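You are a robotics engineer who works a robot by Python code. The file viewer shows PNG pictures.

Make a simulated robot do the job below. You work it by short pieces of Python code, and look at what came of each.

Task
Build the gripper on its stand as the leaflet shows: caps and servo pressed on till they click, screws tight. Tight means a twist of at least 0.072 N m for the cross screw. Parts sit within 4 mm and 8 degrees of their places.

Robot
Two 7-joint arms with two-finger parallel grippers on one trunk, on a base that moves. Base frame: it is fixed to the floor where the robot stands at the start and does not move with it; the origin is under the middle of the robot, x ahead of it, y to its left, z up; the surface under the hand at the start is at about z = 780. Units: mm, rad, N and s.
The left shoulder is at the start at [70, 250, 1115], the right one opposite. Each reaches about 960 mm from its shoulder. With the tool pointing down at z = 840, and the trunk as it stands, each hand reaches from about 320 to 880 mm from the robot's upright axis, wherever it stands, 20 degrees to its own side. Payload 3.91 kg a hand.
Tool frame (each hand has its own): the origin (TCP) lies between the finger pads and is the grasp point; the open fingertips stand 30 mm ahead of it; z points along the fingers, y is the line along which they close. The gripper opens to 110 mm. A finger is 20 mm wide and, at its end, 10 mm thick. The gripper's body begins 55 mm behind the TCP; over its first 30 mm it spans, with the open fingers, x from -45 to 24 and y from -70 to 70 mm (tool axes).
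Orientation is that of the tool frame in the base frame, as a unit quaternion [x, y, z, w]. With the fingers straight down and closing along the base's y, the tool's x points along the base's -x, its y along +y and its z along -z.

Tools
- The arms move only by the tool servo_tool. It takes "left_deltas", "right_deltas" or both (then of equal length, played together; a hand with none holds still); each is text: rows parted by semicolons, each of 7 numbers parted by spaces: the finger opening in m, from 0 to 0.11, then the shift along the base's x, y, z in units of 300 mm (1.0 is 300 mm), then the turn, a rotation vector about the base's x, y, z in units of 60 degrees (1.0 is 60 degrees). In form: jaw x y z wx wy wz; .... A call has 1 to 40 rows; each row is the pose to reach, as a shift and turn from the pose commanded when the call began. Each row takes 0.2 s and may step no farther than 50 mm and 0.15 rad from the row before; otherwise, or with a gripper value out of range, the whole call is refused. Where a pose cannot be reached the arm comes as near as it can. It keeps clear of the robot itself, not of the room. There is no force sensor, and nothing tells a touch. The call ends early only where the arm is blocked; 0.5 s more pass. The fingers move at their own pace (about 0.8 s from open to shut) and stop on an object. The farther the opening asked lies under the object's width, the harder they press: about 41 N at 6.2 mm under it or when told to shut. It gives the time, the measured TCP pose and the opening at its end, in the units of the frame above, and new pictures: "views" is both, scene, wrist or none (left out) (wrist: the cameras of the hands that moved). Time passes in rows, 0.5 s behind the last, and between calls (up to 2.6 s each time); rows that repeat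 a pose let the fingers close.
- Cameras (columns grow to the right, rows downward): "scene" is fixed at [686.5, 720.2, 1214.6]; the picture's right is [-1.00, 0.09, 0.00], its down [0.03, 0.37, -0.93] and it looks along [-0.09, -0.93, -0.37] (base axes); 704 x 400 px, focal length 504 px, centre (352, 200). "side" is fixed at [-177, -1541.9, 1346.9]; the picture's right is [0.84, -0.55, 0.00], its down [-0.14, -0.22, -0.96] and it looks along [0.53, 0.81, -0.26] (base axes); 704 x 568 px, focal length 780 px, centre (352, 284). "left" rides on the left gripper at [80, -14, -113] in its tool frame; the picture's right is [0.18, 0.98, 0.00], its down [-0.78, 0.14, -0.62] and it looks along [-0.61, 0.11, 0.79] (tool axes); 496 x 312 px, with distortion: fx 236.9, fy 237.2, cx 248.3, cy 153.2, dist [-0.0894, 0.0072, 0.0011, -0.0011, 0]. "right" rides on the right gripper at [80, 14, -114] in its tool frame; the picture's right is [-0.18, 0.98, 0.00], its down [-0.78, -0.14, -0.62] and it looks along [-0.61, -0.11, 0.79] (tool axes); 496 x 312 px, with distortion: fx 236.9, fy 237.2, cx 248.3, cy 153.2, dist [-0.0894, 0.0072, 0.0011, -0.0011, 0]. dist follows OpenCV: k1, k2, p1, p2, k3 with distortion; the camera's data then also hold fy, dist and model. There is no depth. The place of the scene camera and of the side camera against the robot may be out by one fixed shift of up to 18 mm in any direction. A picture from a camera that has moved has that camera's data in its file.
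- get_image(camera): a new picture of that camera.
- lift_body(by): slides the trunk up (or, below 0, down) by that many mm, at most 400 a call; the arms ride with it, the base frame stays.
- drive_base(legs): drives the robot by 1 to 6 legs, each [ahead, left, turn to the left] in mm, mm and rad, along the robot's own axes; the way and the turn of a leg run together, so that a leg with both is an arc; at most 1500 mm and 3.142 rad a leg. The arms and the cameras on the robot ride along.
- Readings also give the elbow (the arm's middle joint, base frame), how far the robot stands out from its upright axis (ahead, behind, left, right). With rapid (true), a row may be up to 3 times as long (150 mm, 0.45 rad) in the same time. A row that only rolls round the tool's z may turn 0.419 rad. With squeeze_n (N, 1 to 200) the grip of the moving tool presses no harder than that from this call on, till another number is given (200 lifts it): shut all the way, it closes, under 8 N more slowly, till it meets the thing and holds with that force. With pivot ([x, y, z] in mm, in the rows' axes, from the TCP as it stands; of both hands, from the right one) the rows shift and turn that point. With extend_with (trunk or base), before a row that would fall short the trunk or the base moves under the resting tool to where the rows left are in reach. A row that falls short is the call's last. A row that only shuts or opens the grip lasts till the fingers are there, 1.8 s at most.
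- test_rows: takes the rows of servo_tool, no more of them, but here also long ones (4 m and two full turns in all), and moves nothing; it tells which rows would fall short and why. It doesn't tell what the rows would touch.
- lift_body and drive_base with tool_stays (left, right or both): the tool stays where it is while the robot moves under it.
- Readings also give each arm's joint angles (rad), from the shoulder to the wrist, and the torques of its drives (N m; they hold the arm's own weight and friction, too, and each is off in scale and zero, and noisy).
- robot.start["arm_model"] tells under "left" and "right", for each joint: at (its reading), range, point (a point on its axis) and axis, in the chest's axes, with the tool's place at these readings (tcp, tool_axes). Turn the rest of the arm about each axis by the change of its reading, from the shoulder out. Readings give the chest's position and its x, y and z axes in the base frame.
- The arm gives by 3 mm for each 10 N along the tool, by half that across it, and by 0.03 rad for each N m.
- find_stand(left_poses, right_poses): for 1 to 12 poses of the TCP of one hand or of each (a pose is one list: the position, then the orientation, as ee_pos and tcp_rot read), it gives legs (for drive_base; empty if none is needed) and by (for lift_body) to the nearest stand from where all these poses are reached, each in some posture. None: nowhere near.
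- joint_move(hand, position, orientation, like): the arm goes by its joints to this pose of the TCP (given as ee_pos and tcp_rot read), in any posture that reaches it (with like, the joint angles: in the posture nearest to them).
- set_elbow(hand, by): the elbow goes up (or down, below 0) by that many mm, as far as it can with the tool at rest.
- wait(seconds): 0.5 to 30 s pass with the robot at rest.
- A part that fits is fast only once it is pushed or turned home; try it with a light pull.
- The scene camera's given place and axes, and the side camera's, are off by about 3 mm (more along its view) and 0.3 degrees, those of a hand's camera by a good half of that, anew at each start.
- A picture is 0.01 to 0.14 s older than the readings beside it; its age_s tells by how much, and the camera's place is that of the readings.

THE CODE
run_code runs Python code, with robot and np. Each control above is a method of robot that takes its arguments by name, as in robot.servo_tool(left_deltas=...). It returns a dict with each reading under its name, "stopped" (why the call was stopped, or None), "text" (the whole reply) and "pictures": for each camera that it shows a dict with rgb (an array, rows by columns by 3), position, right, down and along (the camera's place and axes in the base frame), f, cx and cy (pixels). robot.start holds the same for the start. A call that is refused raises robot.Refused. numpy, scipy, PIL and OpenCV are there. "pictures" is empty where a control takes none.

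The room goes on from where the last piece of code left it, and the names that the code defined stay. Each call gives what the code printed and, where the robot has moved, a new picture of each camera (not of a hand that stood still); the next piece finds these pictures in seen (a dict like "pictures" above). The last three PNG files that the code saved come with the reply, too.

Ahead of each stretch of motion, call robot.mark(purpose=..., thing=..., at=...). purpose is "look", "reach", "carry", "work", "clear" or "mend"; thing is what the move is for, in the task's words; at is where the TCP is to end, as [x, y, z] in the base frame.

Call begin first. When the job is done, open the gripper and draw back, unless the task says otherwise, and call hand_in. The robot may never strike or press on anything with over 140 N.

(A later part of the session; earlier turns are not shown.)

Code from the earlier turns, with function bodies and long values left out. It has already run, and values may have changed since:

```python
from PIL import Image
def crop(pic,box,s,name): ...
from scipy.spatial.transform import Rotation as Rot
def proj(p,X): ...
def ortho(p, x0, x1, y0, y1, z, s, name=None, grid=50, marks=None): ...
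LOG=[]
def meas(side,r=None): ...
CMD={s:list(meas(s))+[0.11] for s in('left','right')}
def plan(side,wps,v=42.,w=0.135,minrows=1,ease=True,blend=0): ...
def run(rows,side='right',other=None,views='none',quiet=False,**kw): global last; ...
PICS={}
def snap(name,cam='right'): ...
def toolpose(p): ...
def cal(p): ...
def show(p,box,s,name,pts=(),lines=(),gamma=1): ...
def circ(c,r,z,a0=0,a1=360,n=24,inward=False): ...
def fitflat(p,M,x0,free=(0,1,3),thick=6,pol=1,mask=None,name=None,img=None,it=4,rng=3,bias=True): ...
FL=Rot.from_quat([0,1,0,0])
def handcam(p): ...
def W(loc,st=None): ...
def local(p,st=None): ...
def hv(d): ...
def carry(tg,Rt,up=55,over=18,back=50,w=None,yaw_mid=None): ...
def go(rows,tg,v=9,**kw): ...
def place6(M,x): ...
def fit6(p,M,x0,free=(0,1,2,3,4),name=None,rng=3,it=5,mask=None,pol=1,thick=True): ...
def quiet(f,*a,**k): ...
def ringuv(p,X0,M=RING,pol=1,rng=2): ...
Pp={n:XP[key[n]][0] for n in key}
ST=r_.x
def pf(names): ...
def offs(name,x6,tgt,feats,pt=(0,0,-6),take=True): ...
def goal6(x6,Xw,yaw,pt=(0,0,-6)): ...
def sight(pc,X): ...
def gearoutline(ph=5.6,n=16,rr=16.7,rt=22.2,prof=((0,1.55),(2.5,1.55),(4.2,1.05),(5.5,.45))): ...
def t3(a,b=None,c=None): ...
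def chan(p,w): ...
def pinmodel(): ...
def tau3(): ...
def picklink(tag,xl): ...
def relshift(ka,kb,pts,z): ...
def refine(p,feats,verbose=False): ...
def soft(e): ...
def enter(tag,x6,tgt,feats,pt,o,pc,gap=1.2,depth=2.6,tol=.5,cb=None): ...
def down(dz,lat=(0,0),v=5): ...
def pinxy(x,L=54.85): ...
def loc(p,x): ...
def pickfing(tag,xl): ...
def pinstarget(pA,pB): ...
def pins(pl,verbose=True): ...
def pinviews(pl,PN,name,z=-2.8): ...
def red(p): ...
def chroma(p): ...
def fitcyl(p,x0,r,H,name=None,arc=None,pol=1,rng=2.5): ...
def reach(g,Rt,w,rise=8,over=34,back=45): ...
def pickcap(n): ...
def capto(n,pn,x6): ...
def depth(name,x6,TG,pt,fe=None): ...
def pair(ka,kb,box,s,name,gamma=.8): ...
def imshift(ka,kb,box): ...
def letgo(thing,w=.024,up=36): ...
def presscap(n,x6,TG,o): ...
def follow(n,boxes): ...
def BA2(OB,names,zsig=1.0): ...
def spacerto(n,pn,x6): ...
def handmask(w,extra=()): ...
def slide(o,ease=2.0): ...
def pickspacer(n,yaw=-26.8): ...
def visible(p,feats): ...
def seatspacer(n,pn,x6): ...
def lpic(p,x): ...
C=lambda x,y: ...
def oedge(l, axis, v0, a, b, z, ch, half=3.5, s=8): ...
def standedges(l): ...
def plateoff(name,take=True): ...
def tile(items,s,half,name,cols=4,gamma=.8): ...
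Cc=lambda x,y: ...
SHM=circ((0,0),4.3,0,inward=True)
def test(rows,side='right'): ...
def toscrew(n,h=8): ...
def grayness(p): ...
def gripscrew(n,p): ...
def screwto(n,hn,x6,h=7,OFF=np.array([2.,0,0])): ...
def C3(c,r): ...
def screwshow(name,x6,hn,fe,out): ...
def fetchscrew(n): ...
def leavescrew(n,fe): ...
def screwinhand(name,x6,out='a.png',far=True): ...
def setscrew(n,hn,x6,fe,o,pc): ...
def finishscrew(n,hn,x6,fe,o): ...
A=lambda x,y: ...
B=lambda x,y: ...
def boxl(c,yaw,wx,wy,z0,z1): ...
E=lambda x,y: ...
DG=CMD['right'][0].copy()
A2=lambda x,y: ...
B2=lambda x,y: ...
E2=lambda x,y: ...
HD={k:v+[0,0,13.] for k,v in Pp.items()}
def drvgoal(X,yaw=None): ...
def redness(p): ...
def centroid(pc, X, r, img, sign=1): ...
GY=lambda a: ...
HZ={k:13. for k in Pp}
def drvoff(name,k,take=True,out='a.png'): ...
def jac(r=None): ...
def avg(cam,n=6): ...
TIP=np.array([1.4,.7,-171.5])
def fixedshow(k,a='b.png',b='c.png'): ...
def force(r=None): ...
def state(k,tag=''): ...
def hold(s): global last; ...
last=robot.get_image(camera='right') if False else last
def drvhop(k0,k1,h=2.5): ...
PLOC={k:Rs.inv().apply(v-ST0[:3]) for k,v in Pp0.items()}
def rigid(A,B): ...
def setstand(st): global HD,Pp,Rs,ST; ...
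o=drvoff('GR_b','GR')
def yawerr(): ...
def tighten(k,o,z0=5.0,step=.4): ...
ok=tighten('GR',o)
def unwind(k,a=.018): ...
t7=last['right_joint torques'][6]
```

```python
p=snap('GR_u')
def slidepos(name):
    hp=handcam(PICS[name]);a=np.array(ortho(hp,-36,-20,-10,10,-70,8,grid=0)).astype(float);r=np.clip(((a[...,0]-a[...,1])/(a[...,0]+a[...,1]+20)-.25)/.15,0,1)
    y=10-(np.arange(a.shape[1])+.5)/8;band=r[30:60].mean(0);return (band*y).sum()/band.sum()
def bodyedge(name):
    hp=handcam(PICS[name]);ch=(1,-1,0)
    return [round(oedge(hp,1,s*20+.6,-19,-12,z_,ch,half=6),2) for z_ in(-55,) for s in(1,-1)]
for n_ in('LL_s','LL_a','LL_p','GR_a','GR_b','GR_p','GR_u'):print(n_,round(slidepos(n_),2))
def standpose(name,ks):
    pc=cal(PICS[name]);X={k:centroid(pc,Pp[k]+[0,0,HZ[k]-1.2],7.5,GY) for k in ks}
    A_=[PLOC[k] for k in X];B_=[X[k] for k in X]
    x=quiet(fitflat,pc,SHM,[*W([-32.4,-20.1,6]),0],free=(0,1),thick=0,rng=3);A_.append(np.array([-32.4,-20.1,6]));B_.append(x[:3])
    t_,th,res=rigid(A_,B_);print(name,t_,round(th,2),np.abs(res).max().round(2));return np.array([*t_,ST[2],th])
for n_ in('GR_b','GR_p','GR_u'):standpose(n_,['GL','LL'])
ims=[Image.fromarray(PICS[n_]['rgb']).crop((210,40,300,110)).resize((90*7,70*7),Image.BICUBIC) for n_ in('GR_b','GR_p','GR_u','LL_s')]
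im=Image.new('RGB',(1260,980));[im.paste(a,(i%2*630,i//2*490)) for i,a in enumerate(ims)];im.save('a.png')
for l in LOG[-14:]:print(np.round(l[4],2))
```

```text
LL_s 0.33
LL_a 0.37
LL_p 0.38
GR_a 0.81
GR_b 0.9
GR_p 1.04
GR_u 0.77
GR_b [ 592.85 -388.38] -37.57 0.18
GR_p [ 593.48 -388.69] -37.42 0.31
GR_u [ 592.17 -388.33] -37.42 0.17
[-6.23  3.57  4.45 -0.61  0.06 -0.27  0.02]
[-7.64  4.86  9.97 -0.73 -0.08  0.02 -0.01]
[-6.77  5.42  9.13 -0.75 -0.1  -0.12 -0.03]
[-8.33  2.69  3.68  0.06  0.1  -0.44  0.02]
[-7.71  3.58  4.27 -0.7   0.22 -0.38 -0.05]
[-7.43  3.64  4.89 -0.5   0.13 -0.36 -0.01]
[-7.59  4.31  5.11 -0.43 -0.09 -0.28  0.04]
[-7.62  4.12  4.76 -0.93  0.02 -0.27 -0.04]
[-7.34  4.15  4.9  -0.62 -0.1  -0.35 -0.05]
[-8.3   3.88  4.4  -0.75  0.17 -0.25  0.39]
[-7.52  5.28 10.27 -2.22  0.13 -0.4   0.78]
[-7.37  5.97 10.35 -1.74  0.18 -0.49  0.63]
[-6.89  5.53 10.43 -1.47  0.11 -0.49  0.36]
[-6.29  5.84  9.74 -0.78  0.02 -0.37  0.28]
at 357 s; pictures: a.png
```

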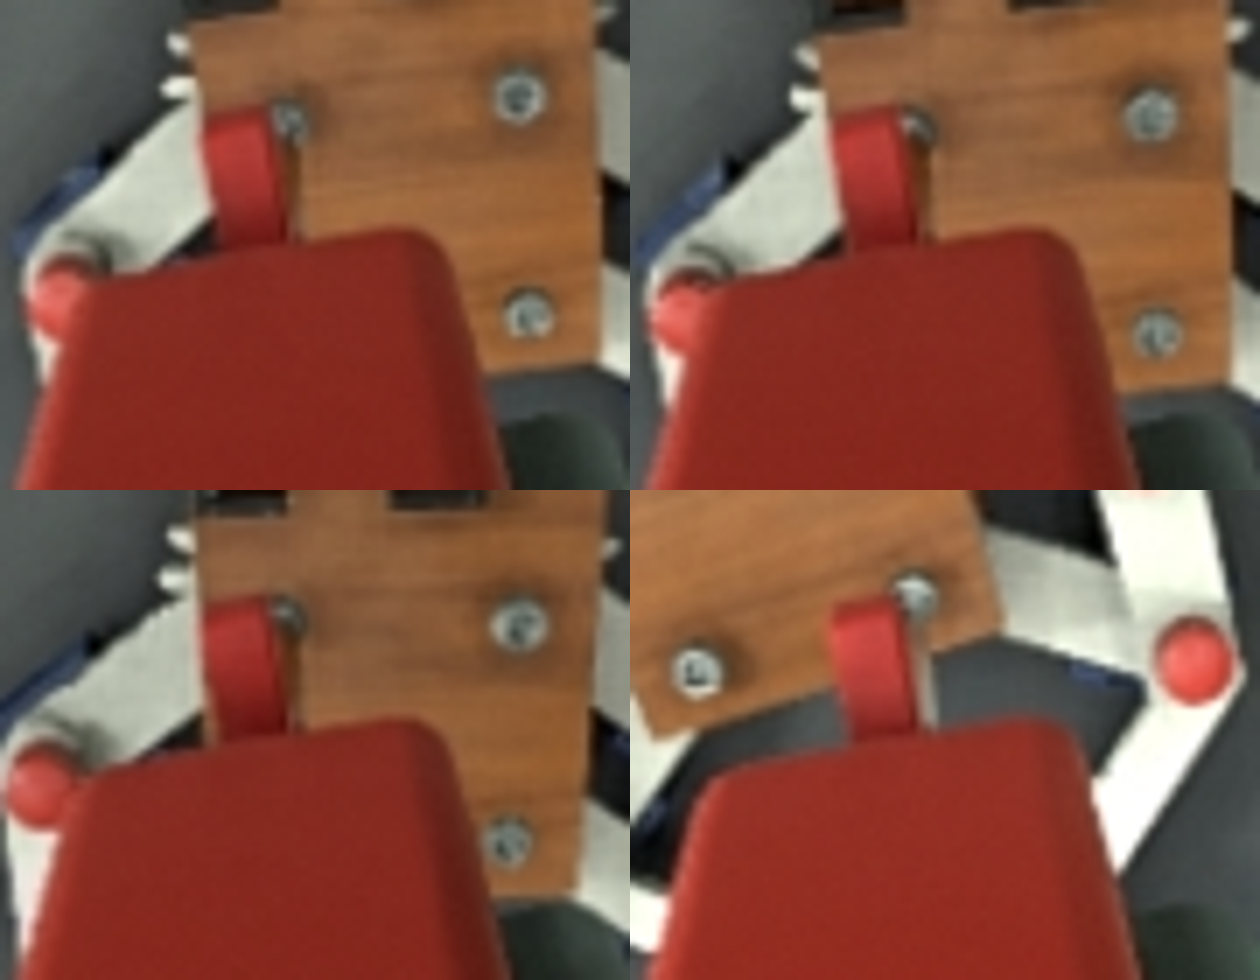

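```python
unwind('GR',.048)
t7=last['right_joint torques'][6]
if t7<.16:
    HZ['GR']=9.3;DOFF=np.array([.2,-.6,.3])
    def drvhop(k1,h=2.0):
        c=CMD['right'][0];R=CMD['right'][1]
        tg,Rt=drvgoal(HD[k1]+[0,0,h]);tg=tg+DOFF
        robot.mark(purpose='carry',thing='power screwdriver',at=tg.tolist())
        top=tg[2]+8;a=c.copy();a[2]=top;b=tg.copy();b[2]=top
        rows=[(c+[0,0,3],R,0),(c+[0,0,9],R,0)];sv=list(CMD['right']);CMD['right']=list(rows[-1])
        r2=plan('right',[(a,R,0),(b,Rt,0)],v=18,w=.09,blend=.4,ease=False);CMD['right']=sv
        go(rows+r2,tg,v=4.5)
    drvhop('LR');tau0=np.array(last['right_joint torques']);o=drvoff('LR_a','LR');fixedshow('LR');standpose('LR_a',['GL','LL','GR'])
```

```text
unwound t=357.3 tip z 7.9 (cmd 8.4) xy [-0.  -1.2] F [-0.7 -0.1 -3.1] tau7 0.12 yaw err -8.0 w 41.7
t=359.3 right at [ 613.4 -427.9 1013.9] err [1.39 0.86 0.04] rot err(mrad) [ 1.2  3.8 -2.9] w 41.7 q [ 1.35  2.24 -1.63  1.89 -1.51  1.31 -2.54] tau [-6.18  6.02  9.94 -0.97 -0.1  -0.1   0.  ]
LR_a shifts [[-0.42, -0.86], [-0.43, -0.47], [-0.25, -0.92]] tip-head [0.25 1.   2.62] local [-0.41  0.95  2.62] cmd-act [-0.37 -0.73 -0.33] tilt mrad [0.67 4.  ]
LR_a [ 593.45 -388.87] -37.81 0.41
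at 359 s; pictures: scene, right, side, a.png, b.png, c.png
```

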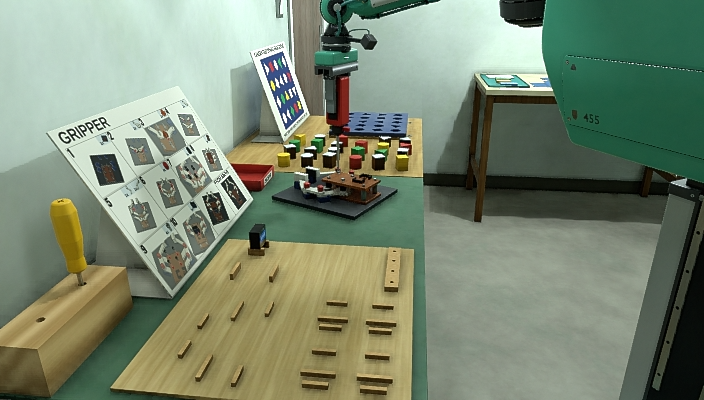

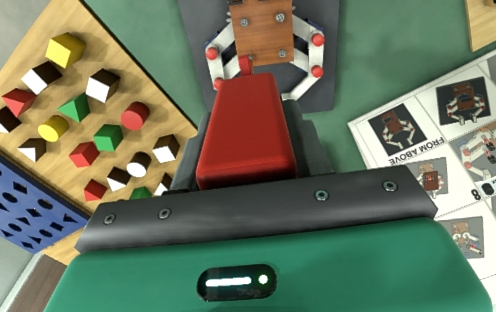

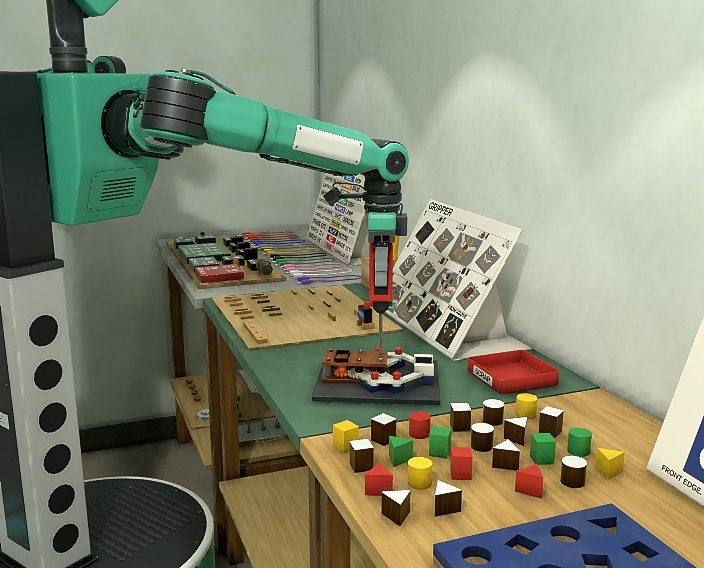

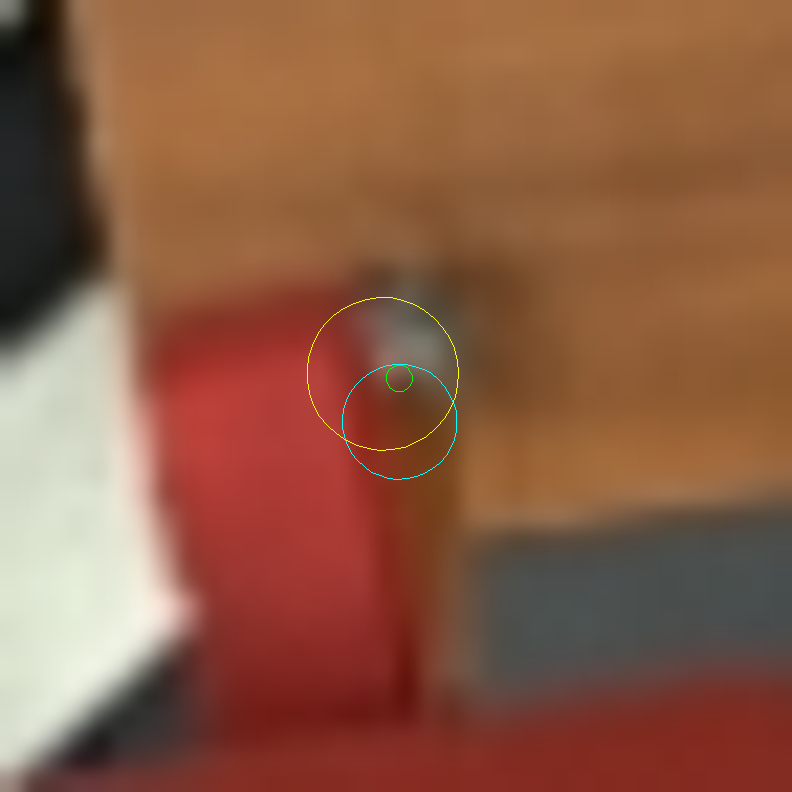

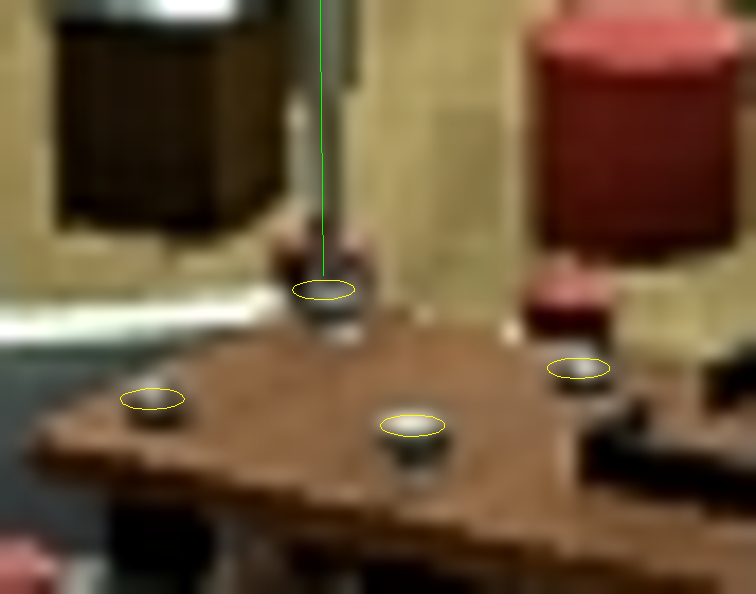

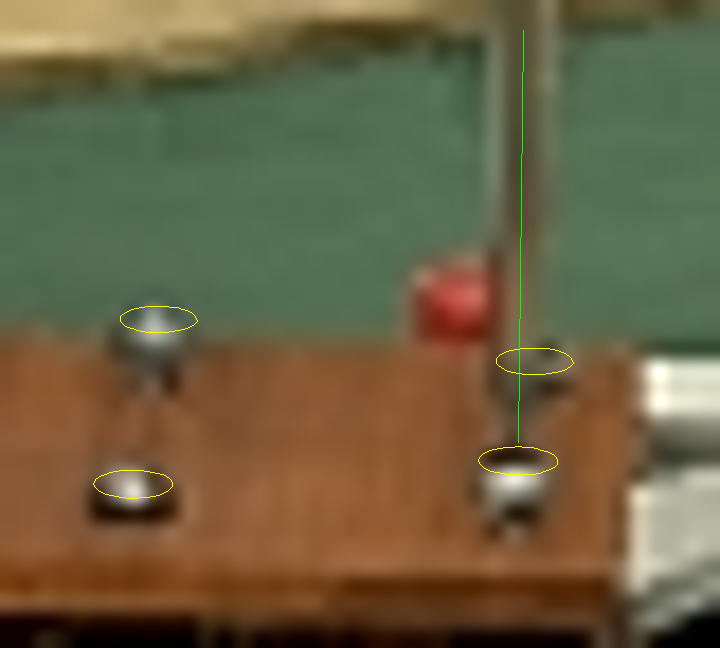

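```python
def relax(k):
    for i in range(3):
        t7=last['right_joint torques'][6]
        if t7<.16:return True
        a=min((t7-.08)/4.4,.15);c=CMD['right'][0];R=CMD['right'][1];n_=1 if a<.08 else 2
        run([(c,Rot.from_rotvec([0,0,a*(j+1)/n_])*R,0) for j in range(n_)],quiet=True);state(k,'unwound')
    return last['right_joint torques'][6]<.16
ok=tighten('LR',o,z0=4.0,step=.45);print(ok,relax('LR'))
p=snap('LR_p');fixedshow('LR');standpose('LR_p',['GL','LL','GR'])
```

```text
t=361.2 tip z 11.8 (cmd 4.0) xy [ 0.1 -0.3] F [-0.5 -0.5 17.6] tau7 0.0 yaw err -4.8 w 41.7
 t=361.5 tip z 10.3 (cmd 3.5) xy [ 0.3 -0.5] F [-1.1 -1.  17.8] tau7 -0.05 yaw err -4.8 w 41.7
 t=361.8 tip z 9.8 (cmd 3.1) xy [ 0.3 -0.5] F [-0.9 -1.  16.4] tau7 -0.06 yaw err -4.8 w 41.7
 t=362.3 tip z 8.1 (cmd 2.6) xy [-0.1 -1. ] F [-0.5 -0.5 16.1] tau7 -0.07 yaw err -4.8 w 41.7
 t=362.7 tip z 8.6 (cmd 2.2) xy [ 0.2 -1. ] F [-0.7 -0.5 17.1] tau7 0.05 yaw err -4.8 w 41.7
 t=363.2 tip z 6.8 (cmd 1.8) xy [-1.4 -0. ] F [-0.1 -1.  16.8] tau7 0.45 yaw err 7.8 w 41.7
eased t=363.7 tip z 7.4 (cmd 7.3) xy [0.5 0.4] F [ 0.  -0.6  5.8] tau7 0.57 yaw err 18.0 w 41.7
unwound t=364.5 tip z 7.5 (cmd 7.3) xy [ 0.2 -0.1] F [-0.9 -0.   2.6] tau7 0.19 yaw err 2.3 w 41.7
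unwound t=364.9 tip z 7.4 (cmd 7.3) xy [0.3 0.1] F [ 0.  -0.4  1.6] tau7 0.08 yaw err 0.1 w 41.7
True True
LR_p [ 593.22 -388.79] -37.82 0.56
at 365 s; pictures: scene, right, side, b.png, c.png
```

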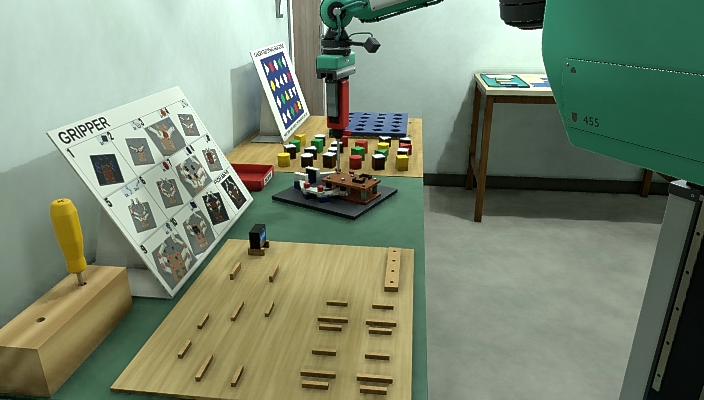

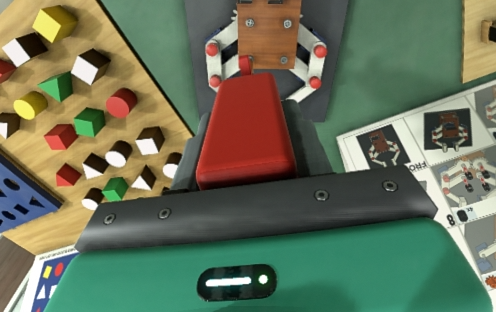

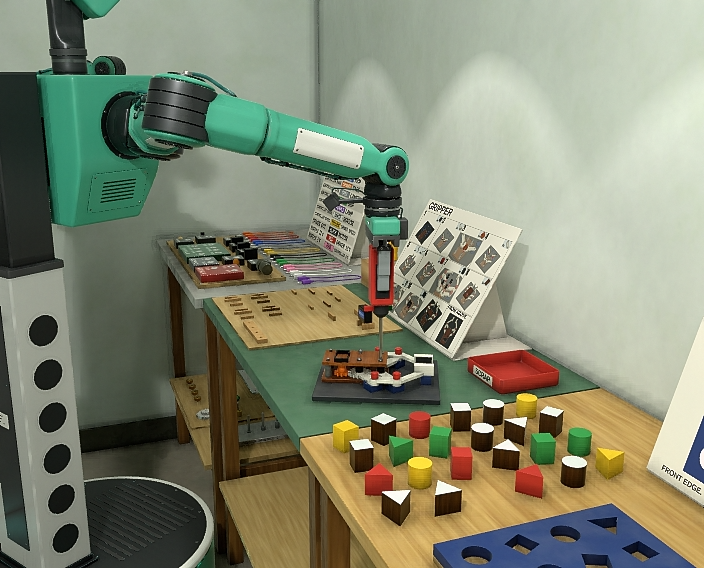

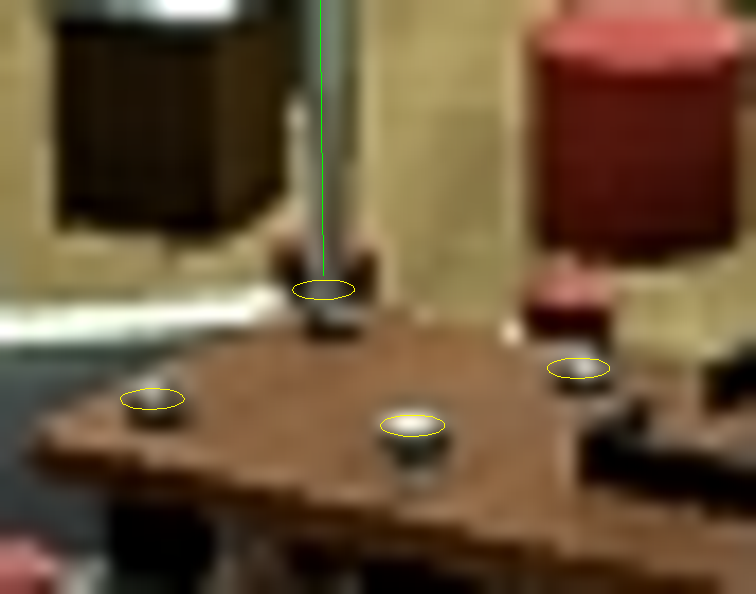

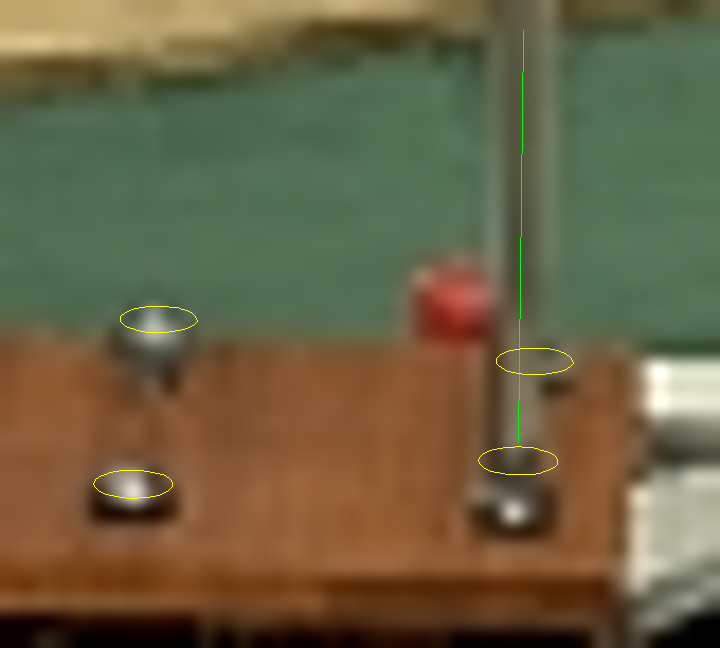

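```python
HZ['LR']=9.3;DOFF=np.array([.0,-1.0,.3])
drvhop('GL');tau0=np.array(last['right_joint torques']);o=drvoff('GL_a','GL');fixedshow('GL');
```

```text
t=366.9 right at [ 605.  -371.9 1013.3] err [ 0.82  1.45 -0.56] rot err(mrad) [ 1.2  3.8 -4.8] w 41.7 q [ 1.33  2.26 -1.61  2.05 -1.54  1.3  -2.4 ] tau [-5.88  5.83  9.28 -0.6  -0.1  -0.1  -0.08]
GL_a shifts [[-3.27, 1.31]] tip-head [ 2.57 -1.11  1.76] local [2.72 0.68 1.76] cmd-act [-0.09 -0.88  0.54] tilt mrad [1.91 4.62]
at 367 s; pictures: scene, right, side, a.png, b.png, c.png
```

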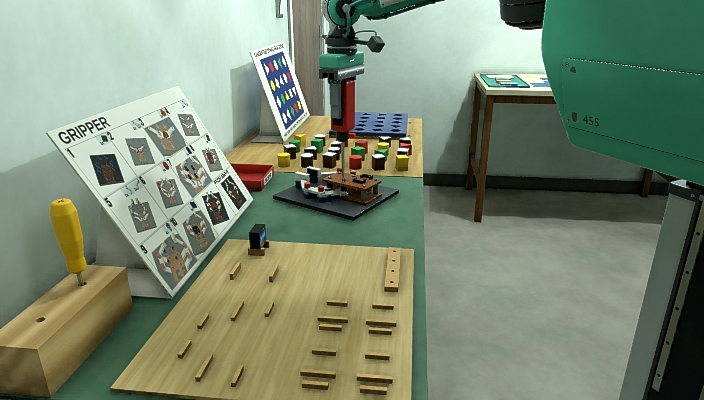

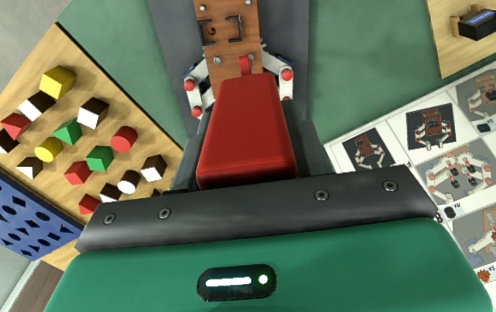

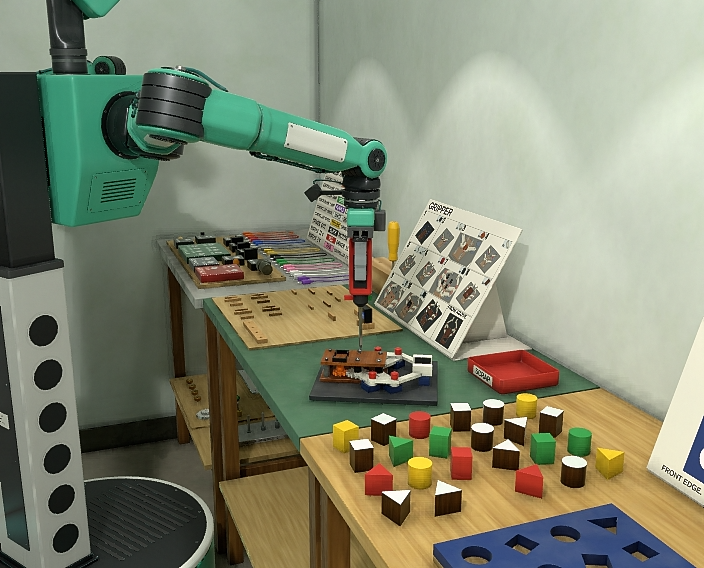

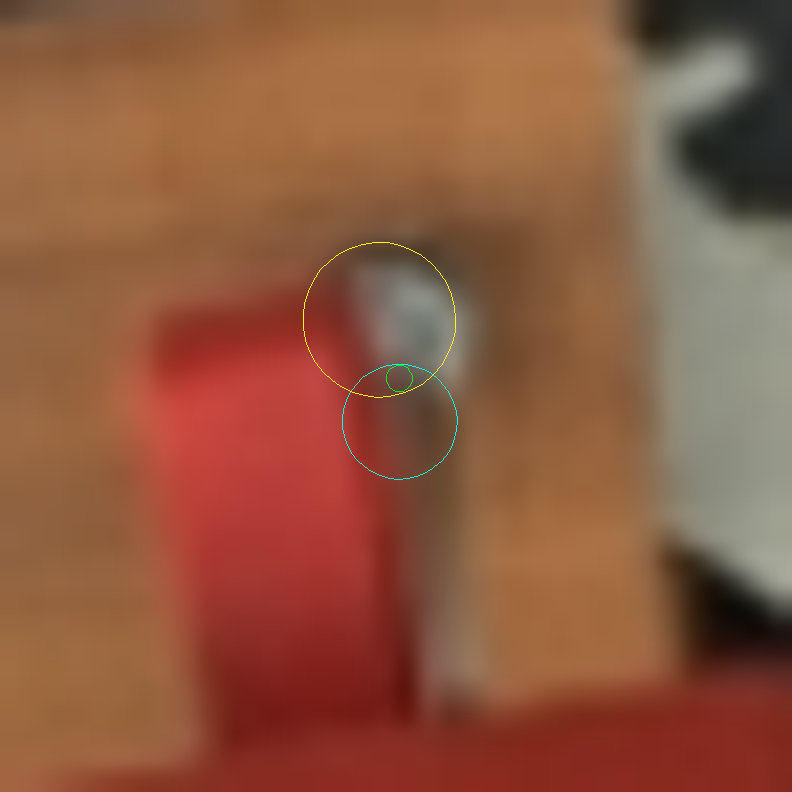

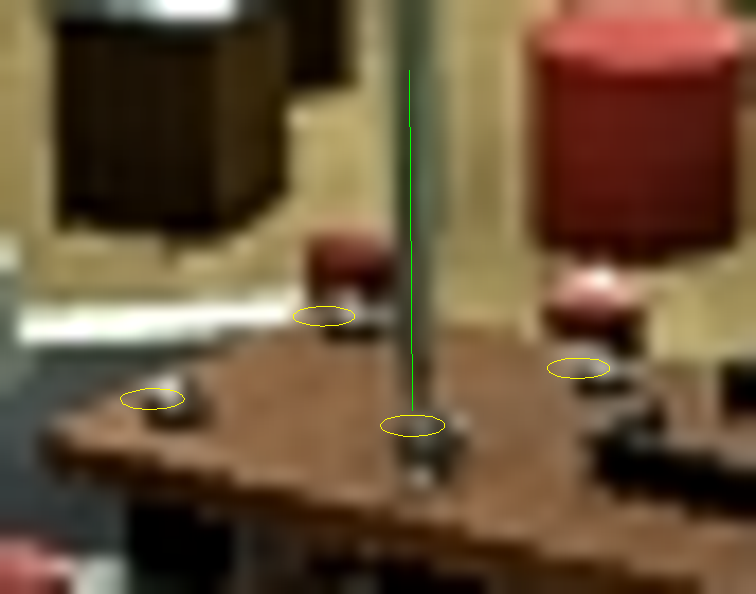

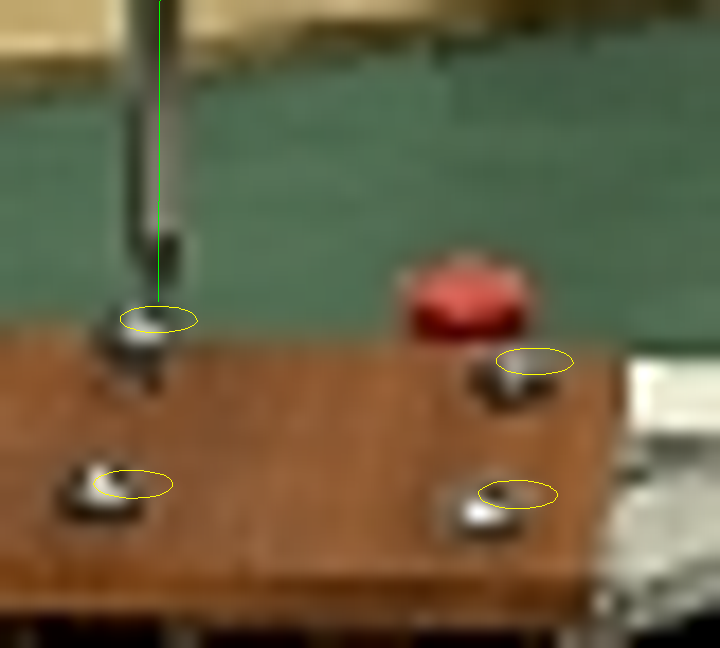

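```python
def standpose2(name,ks,pins=True,guess=None):
    pc=cal(PICS[name]);g_=ST if guess is None else guess;A_=[];B_=[]
    for k in ks:A_.append(PLOC[k]);B_.append(centroid(pc,W(PLOC[k]+[0,0,HZ[k]-1.2],g_),7.5,GY))
    if pins:
        for s in(1,-1):
            L_=np.array([-57.85,24.9*s,8.5]);uv=proj(pc,W(L_,g_))[0]
            if uv[1]>6.5:A_.append(L_);B_.append(centroid(pc,W(L_,g_),6.2,GY))
    L_=np.array([-32.4,-20.1,6]);A_.append(L_);B_.append(quiet(fitflat,pc,SHM,[*W(L_,g_),0],free=(0,1),thick=0,rng=3)[:3])
    t_,th,res=rigid(A_,B_);print(name,t_,round(th,2),res.round(2).tolist());return np.array([*t_,ST[2],th])
g_=ST+[-2.5,1.2,0,-1.8]
st=standpose2('GL_a',['GR'],guess=g_);st=standpose2('GL_a',['GR'],guess=st)
ortho(local(cal(PICS['GL_a']),st),-70,30,-50,50,6,10,'b.png',grid=10,marks=[v for v in PLOC.values()]+[(-32.5,-20,0)])
setstand(st);o=drvoff('GL_a','GL',False)
```

```text
GL_a [ 590.76 -387.18] -38.87 [[-0.1, 0.14], [-0.11, 0.14], [0.21, -0.28]]
GL_a [ 590.76 -387.18] -38.87 [[-0.1, 0.15], [-0.11, 0.14], [0.21, -0.28]]
GL_a shifts [[0.1, -0.15]] tip-head [ 1.75 -0.46  1.76] local [1.66 0.74 1.76] cmd-act [-0.09 -0.88  0.54] tilt mrad [1.91 4.62]
at 367 s; pictures: b.png, a.png
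```

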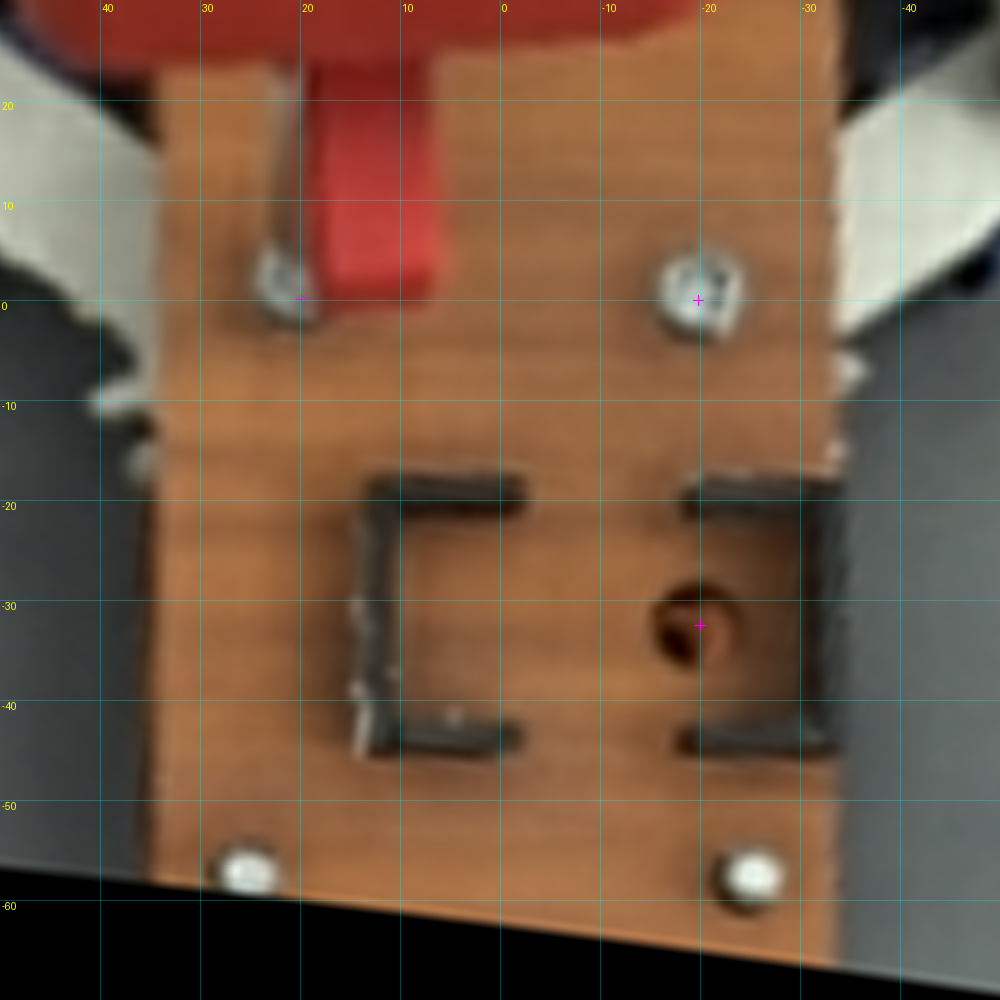

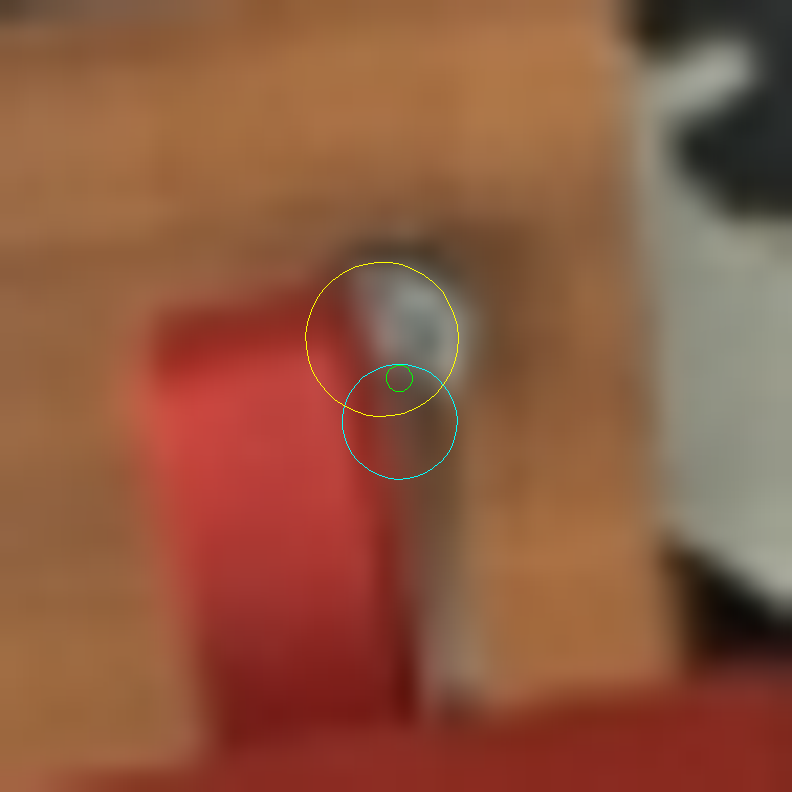

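```python
o=np.array([1.55,-.7,1.76])
c=CMD['right'][0];R=CMD['right'][1];e=soft(-o)
def tighten(k,o,z0=4.0,step=.45):
    c=CMD['right'][0].copy();R=CMD['right'][1];e=soft(-o);c[:2]+=e[:2];y0=yawerr()
    zc=c[2]+TIP[2]-Pp[k][2]
    at=lambda z:(np.array([c[0],c[1],Pp[k][2]+z-TIP[2]]),R,0)
    robot.mark(purpose='work',thing='screw',at=at(7.2)[0].tolist())
    zs=[zc-.4,zc-1.6,zc-3]+list(np.linspace(zc-4.5,z0,6))
    run([at(z) for z in zs],quiet=True);tip=state(k);z=z0;ok=False
    for i in range(12):
        t7=last['right_joint torques'][6];dy=yawerr()-y0
        if t7>.2 or (t7>.12 and dy>2.5): ok=True;break
        if z<.8:break
        z-=step;run([at(z)],quiet=True);tip=state(k)
    run([at(max(tip[2],7.)+.3)],quiet=True);state(k,'eased')
    return ok
ok=tighten('GL',o);print(ok,relax('GL'))
t7=last['right_joint torques'][6]
if ok and t7>.02: unwind('GL',(t7+.02)/4.4)
p=snap('GL_p');fixedshow('GL');standpose2('GL_p',['GR'])
```

```text
t=368.7 tip z 10.4 (cmd 4.0) xy [0.8 0.1] F [-0.8 -0.  17.9] tau7 0.07 yaw err -4.8 w 41.7
 t=369.0 tip z 9.9 (cmd 3.5) xy [0.9 0.1] F [-0.8 -0.2 17.3] tau7 -0.06 yaw err -4.8 w 41.7
 t=369.4 tip z 10.0 (cmd 3.1) xy [-0.1 -0.8] F [-0.8  0.1 18.7] tau7 0.02 yaw err -4.8 w 41.7
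 t=369.7 tip z 8.6 (cmd 2.6) xy [-0.3  0. ] F [-0.3 -0.3 16.6] tau7 -0.05 yaw err -4.8 w 41.7
 t=370.1 tip z 8.8 (cmd 2.2) xy [0.2 0. ] F [-0.9 -0.  18.5] tau7 0.0 yaw err -4.8 w 41.7
 t=370.4 tip z 7.9 (cmd 1.8) xy [ 0.4 -0.2] F [-0.1 -0.4 14. ] tau7 0.16 yaw err -0.4 w 41.7
eased t=371.0 tip z 7.3 (cmd 8.2) xy [ 0.1 -1.6] F [-0.4  0.3  2.5] tau7 0.23 yaw err 9.7 w 41.7
unwound t=371.7 tip z 8.0 (cmd 8.2) xy [1.1 0.7] F [-0.6 -0.2  1.7] tau7 0.13 yaw err 2.9 w 41.7
True True
unwound t=372.1 tip z 8.0 (cmd 8.2) xy [1.  0.9] F [ 0.2 -0.6  1.2] tau7 0.01 yaw err -4.0 w 41.7
GL_p [ 591.48 -386.94] -39.23 [[-0.16, 0.24], [0.09, 0.07], [0.07, -0.31]]
at 372 s; pictures: scene, right, side, b.png, c.png
```

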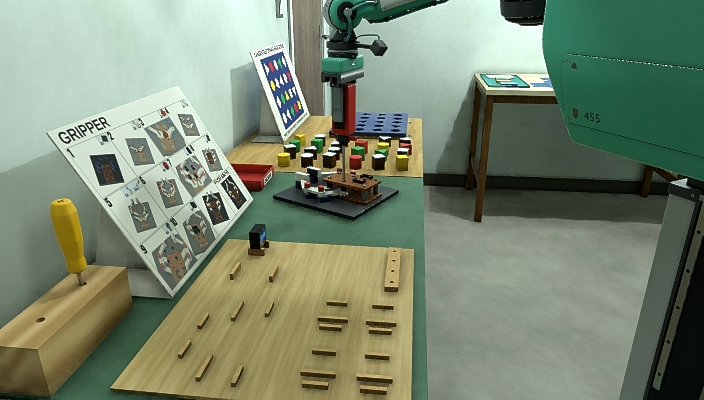

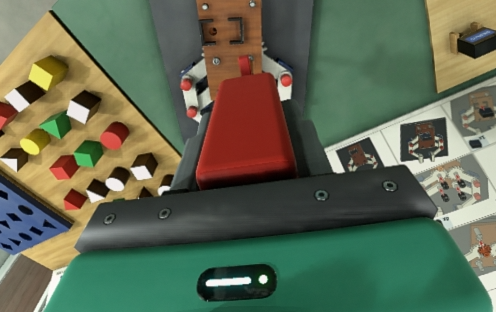

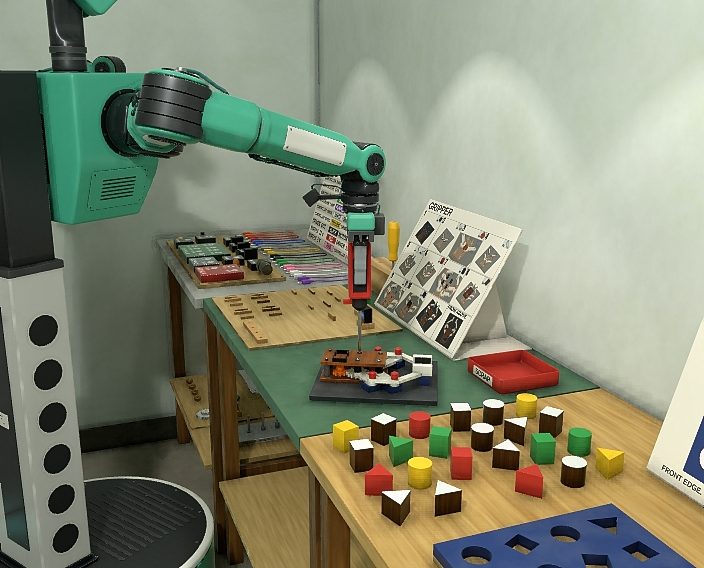

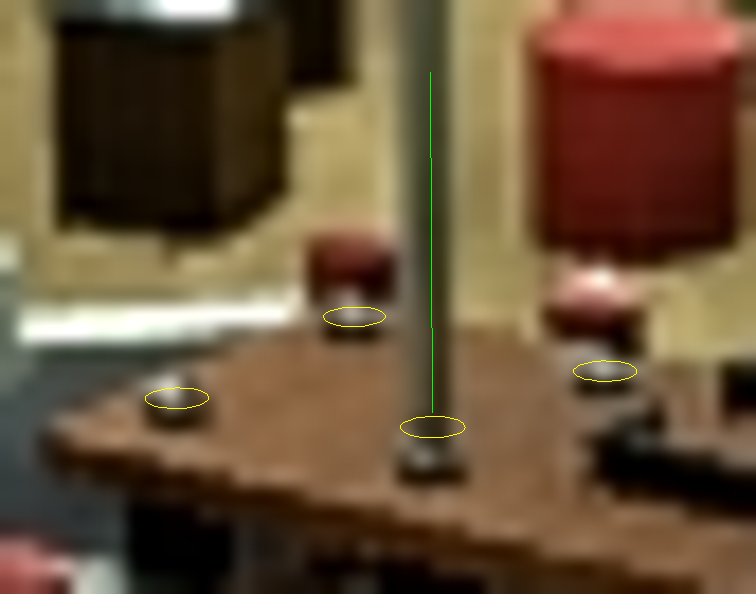

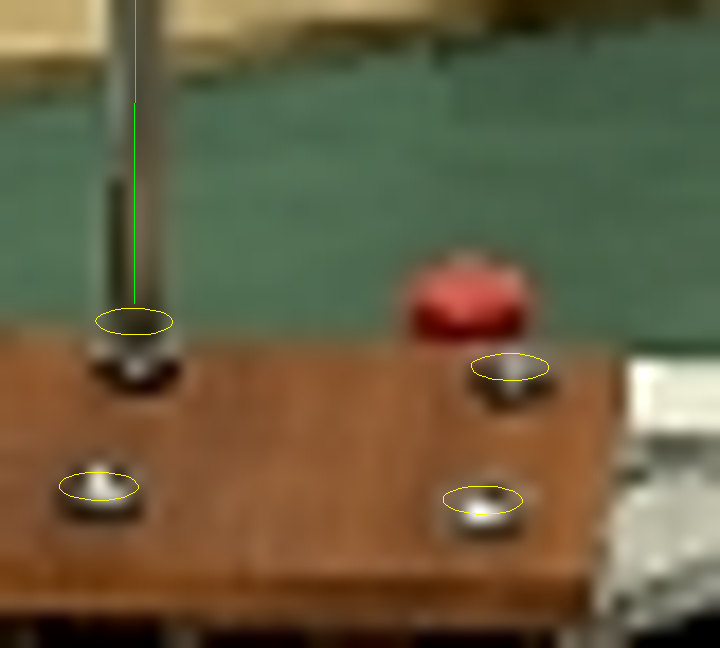

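```python
HZ['GL']=9.3;HOLEB=np.array([1020.75,155.8,852.])
tg,Rt=drvgoal(HOLEB+[0,0,8],-12.2);tg=tg+[.8,-.6,.5]
robot.mark(purpose='carry',thing='power screwdriver',at=DG.tolist())
c=CMD['right'][0];R=CMD['right'][1]
r0=[(c+[0,0,z],R,0) for z in(3,9,22)];sv=list(CMD['right']);CMD['right']=list(r0[-1])
rows=plan('right',[(c+[8,15,42],R,0),(np.array([880,140,1050.]),Rt,0),(tg+[0,0,14],Rt,0)],blend=1.0,v=40);CMD['right']=sv
go(r0+rows,tg,v=7)
p=snap('db');pc=cal(p);t,R=toolpose(p);tp=t+(R*FL).apply(TIP)
x=fitflat(pc,circ((0,0),4.6,0,60,220,inward=True),[*HOLEB,0],free=(0,1),thick=0,rng=3,bias=False);print('tip-hole',tp-x[:3],tp-HOLEB)
show(pc,(232,42,268,78),22,'a.png',lines=[(C3(tp,.7),(0,255,0)),(C3(tp+[0,0,8],3),(0,255,255)),(C3(x[:3],4.6),(255,255,0))])
qs=avg('scene',2);show(qs,(15,280,60,330),16,'b.png',lines=[(np.array([HOLEB,HOLEB+[0,0,50]]),(0,255,0))])
qd=avg('side',2);show(qd,(300,335,445,410),9,'c.png',lines=[(C3(Pp[j]+[0,0,HZ[j]],4.1),(255,255,0)) for j in Pp])
```

```text
t=378.1 right at [1019.1  155.3 1032.3] err [-0.93  0.49  0.3 ] rot err(mrad) [-3.6  4.4  2.4] w 41.7 q [ 1.45  0.6  -1.4   1.08 -1.71  1.62 -2.12] tau [30.87  1.74  9.56  1.65  0.09 -0.02 -0.09]
fit [1022.07  156.05  852.      0.  ] n 22 rms 0.26 bias -0.00
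tip-hole [-2.08 -1.59  7.99] [-0.76 -1.34  7.99]
at 378 s; pictures: scene, right, side, a.png, b.png, c.png
```

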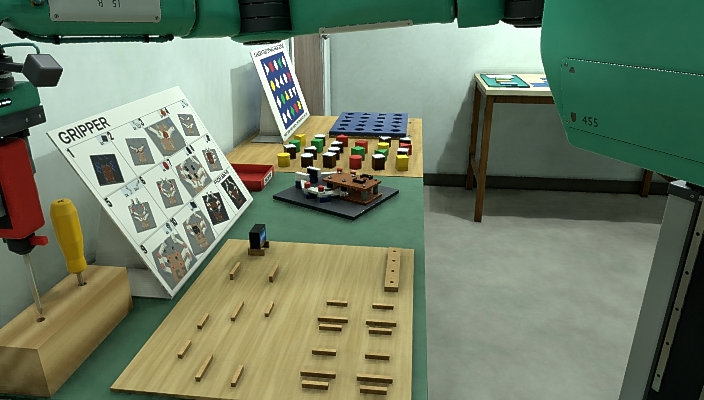

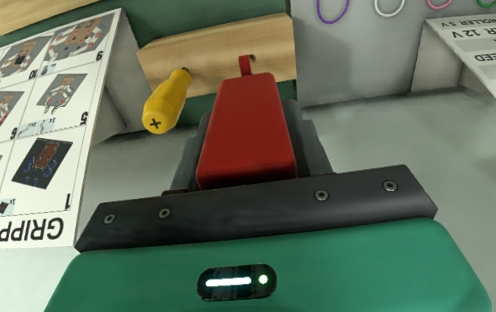

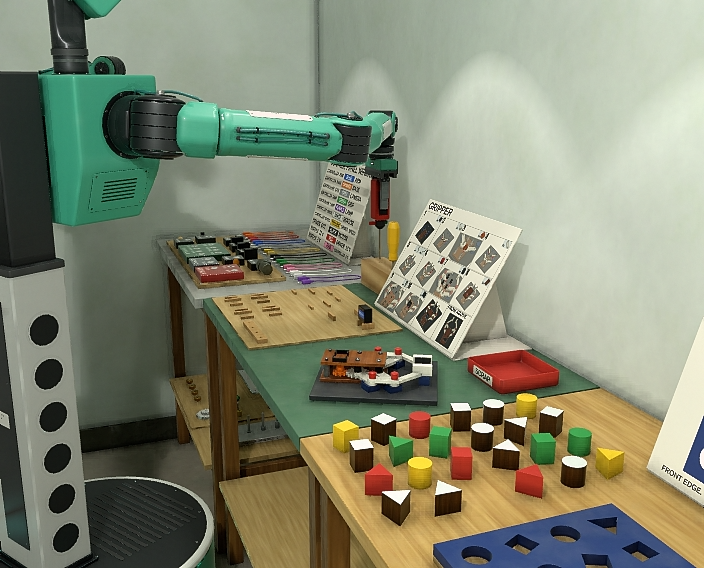

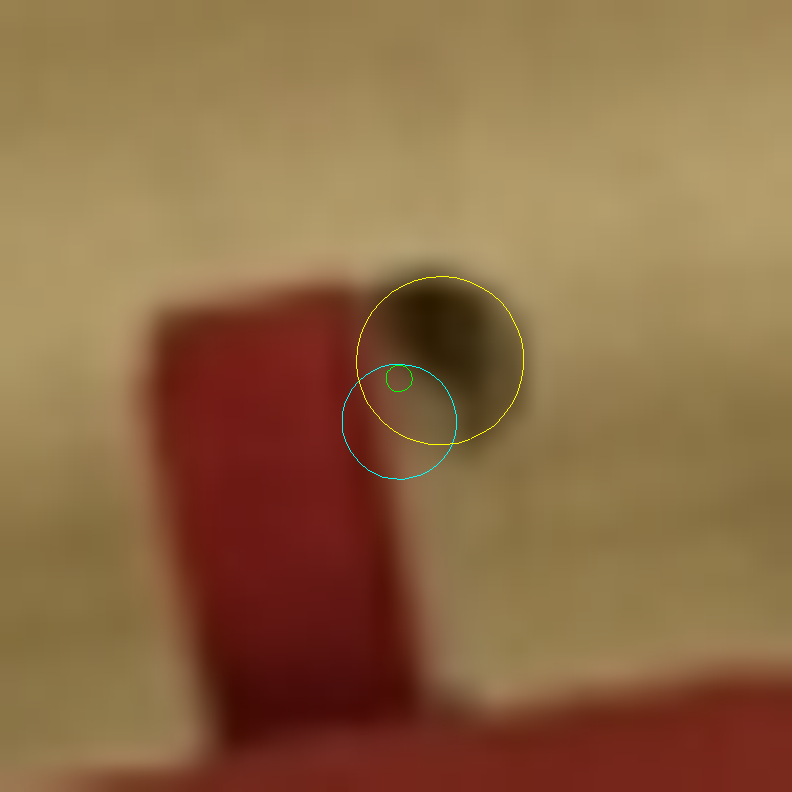

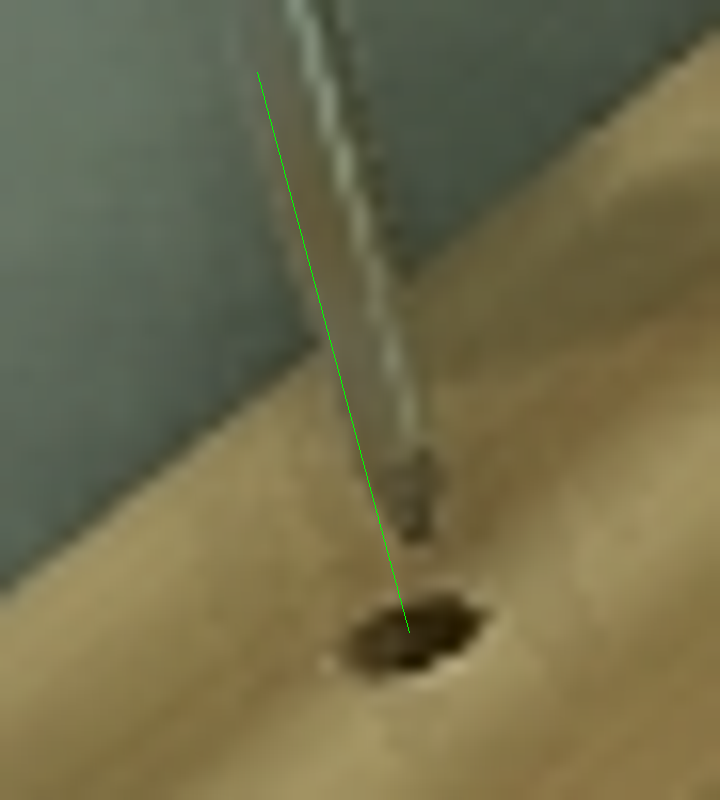

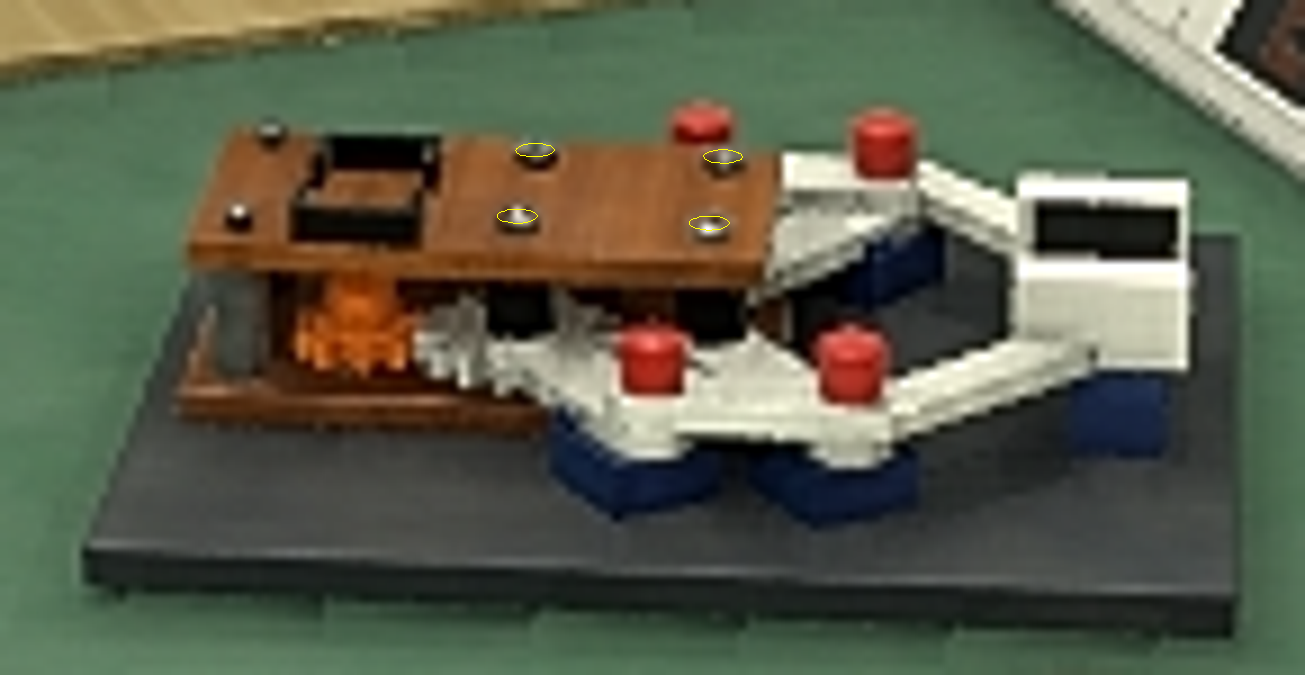

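```python
tau0=np.array(last['right_joint torques'])
c=CMD['right'][0]+[1.5,1.5,0];R=CMD['right'][1]
run([(c-[0,0,d],R,0) for d in(2,6,12,20)]);F=force();print(F)
if abs(F[2])<5 and meas('right')[0][2]<CMD['right'][0][2]+2:
    g=c.copy();g[2]=961.0
    run(plan('right',[(g,R,0)],v=17));print(force())
    p=snap('db2');crop(avg('scene',1),(0,120,110,335),5,'b.png')
```

```text
t=379.3 right at [1021.1  156.5 1010.2] err [-0.43  0.19 -1.8 ] rot err(mrad) [-5.3  6.6  2.4] w 41.7 q [ 1.42  0.59 -1.4   1.06 -1.72  1.59 -2.13] tau [31.08  1.12  9.34  1.2  -0.07 -0.08 -0.01]
[-0.43  0.1   0.28]
t=380.8 right at [1020.9  156.9  959.6] err [-0.63  0.59 -1.4 ] rot err(mrad) [-9.3  7.   2.4] w 41.7 q [ 1.36  0.57 -1.42  1.02 -1.74  1.51 -2.15] tau [31.96  0.88  8.93  1.2   0.07 -0.24 -0.01]
[-0.52 -0.33  0.28]
at 381 s; pictures: scene, right, side, b.png
```

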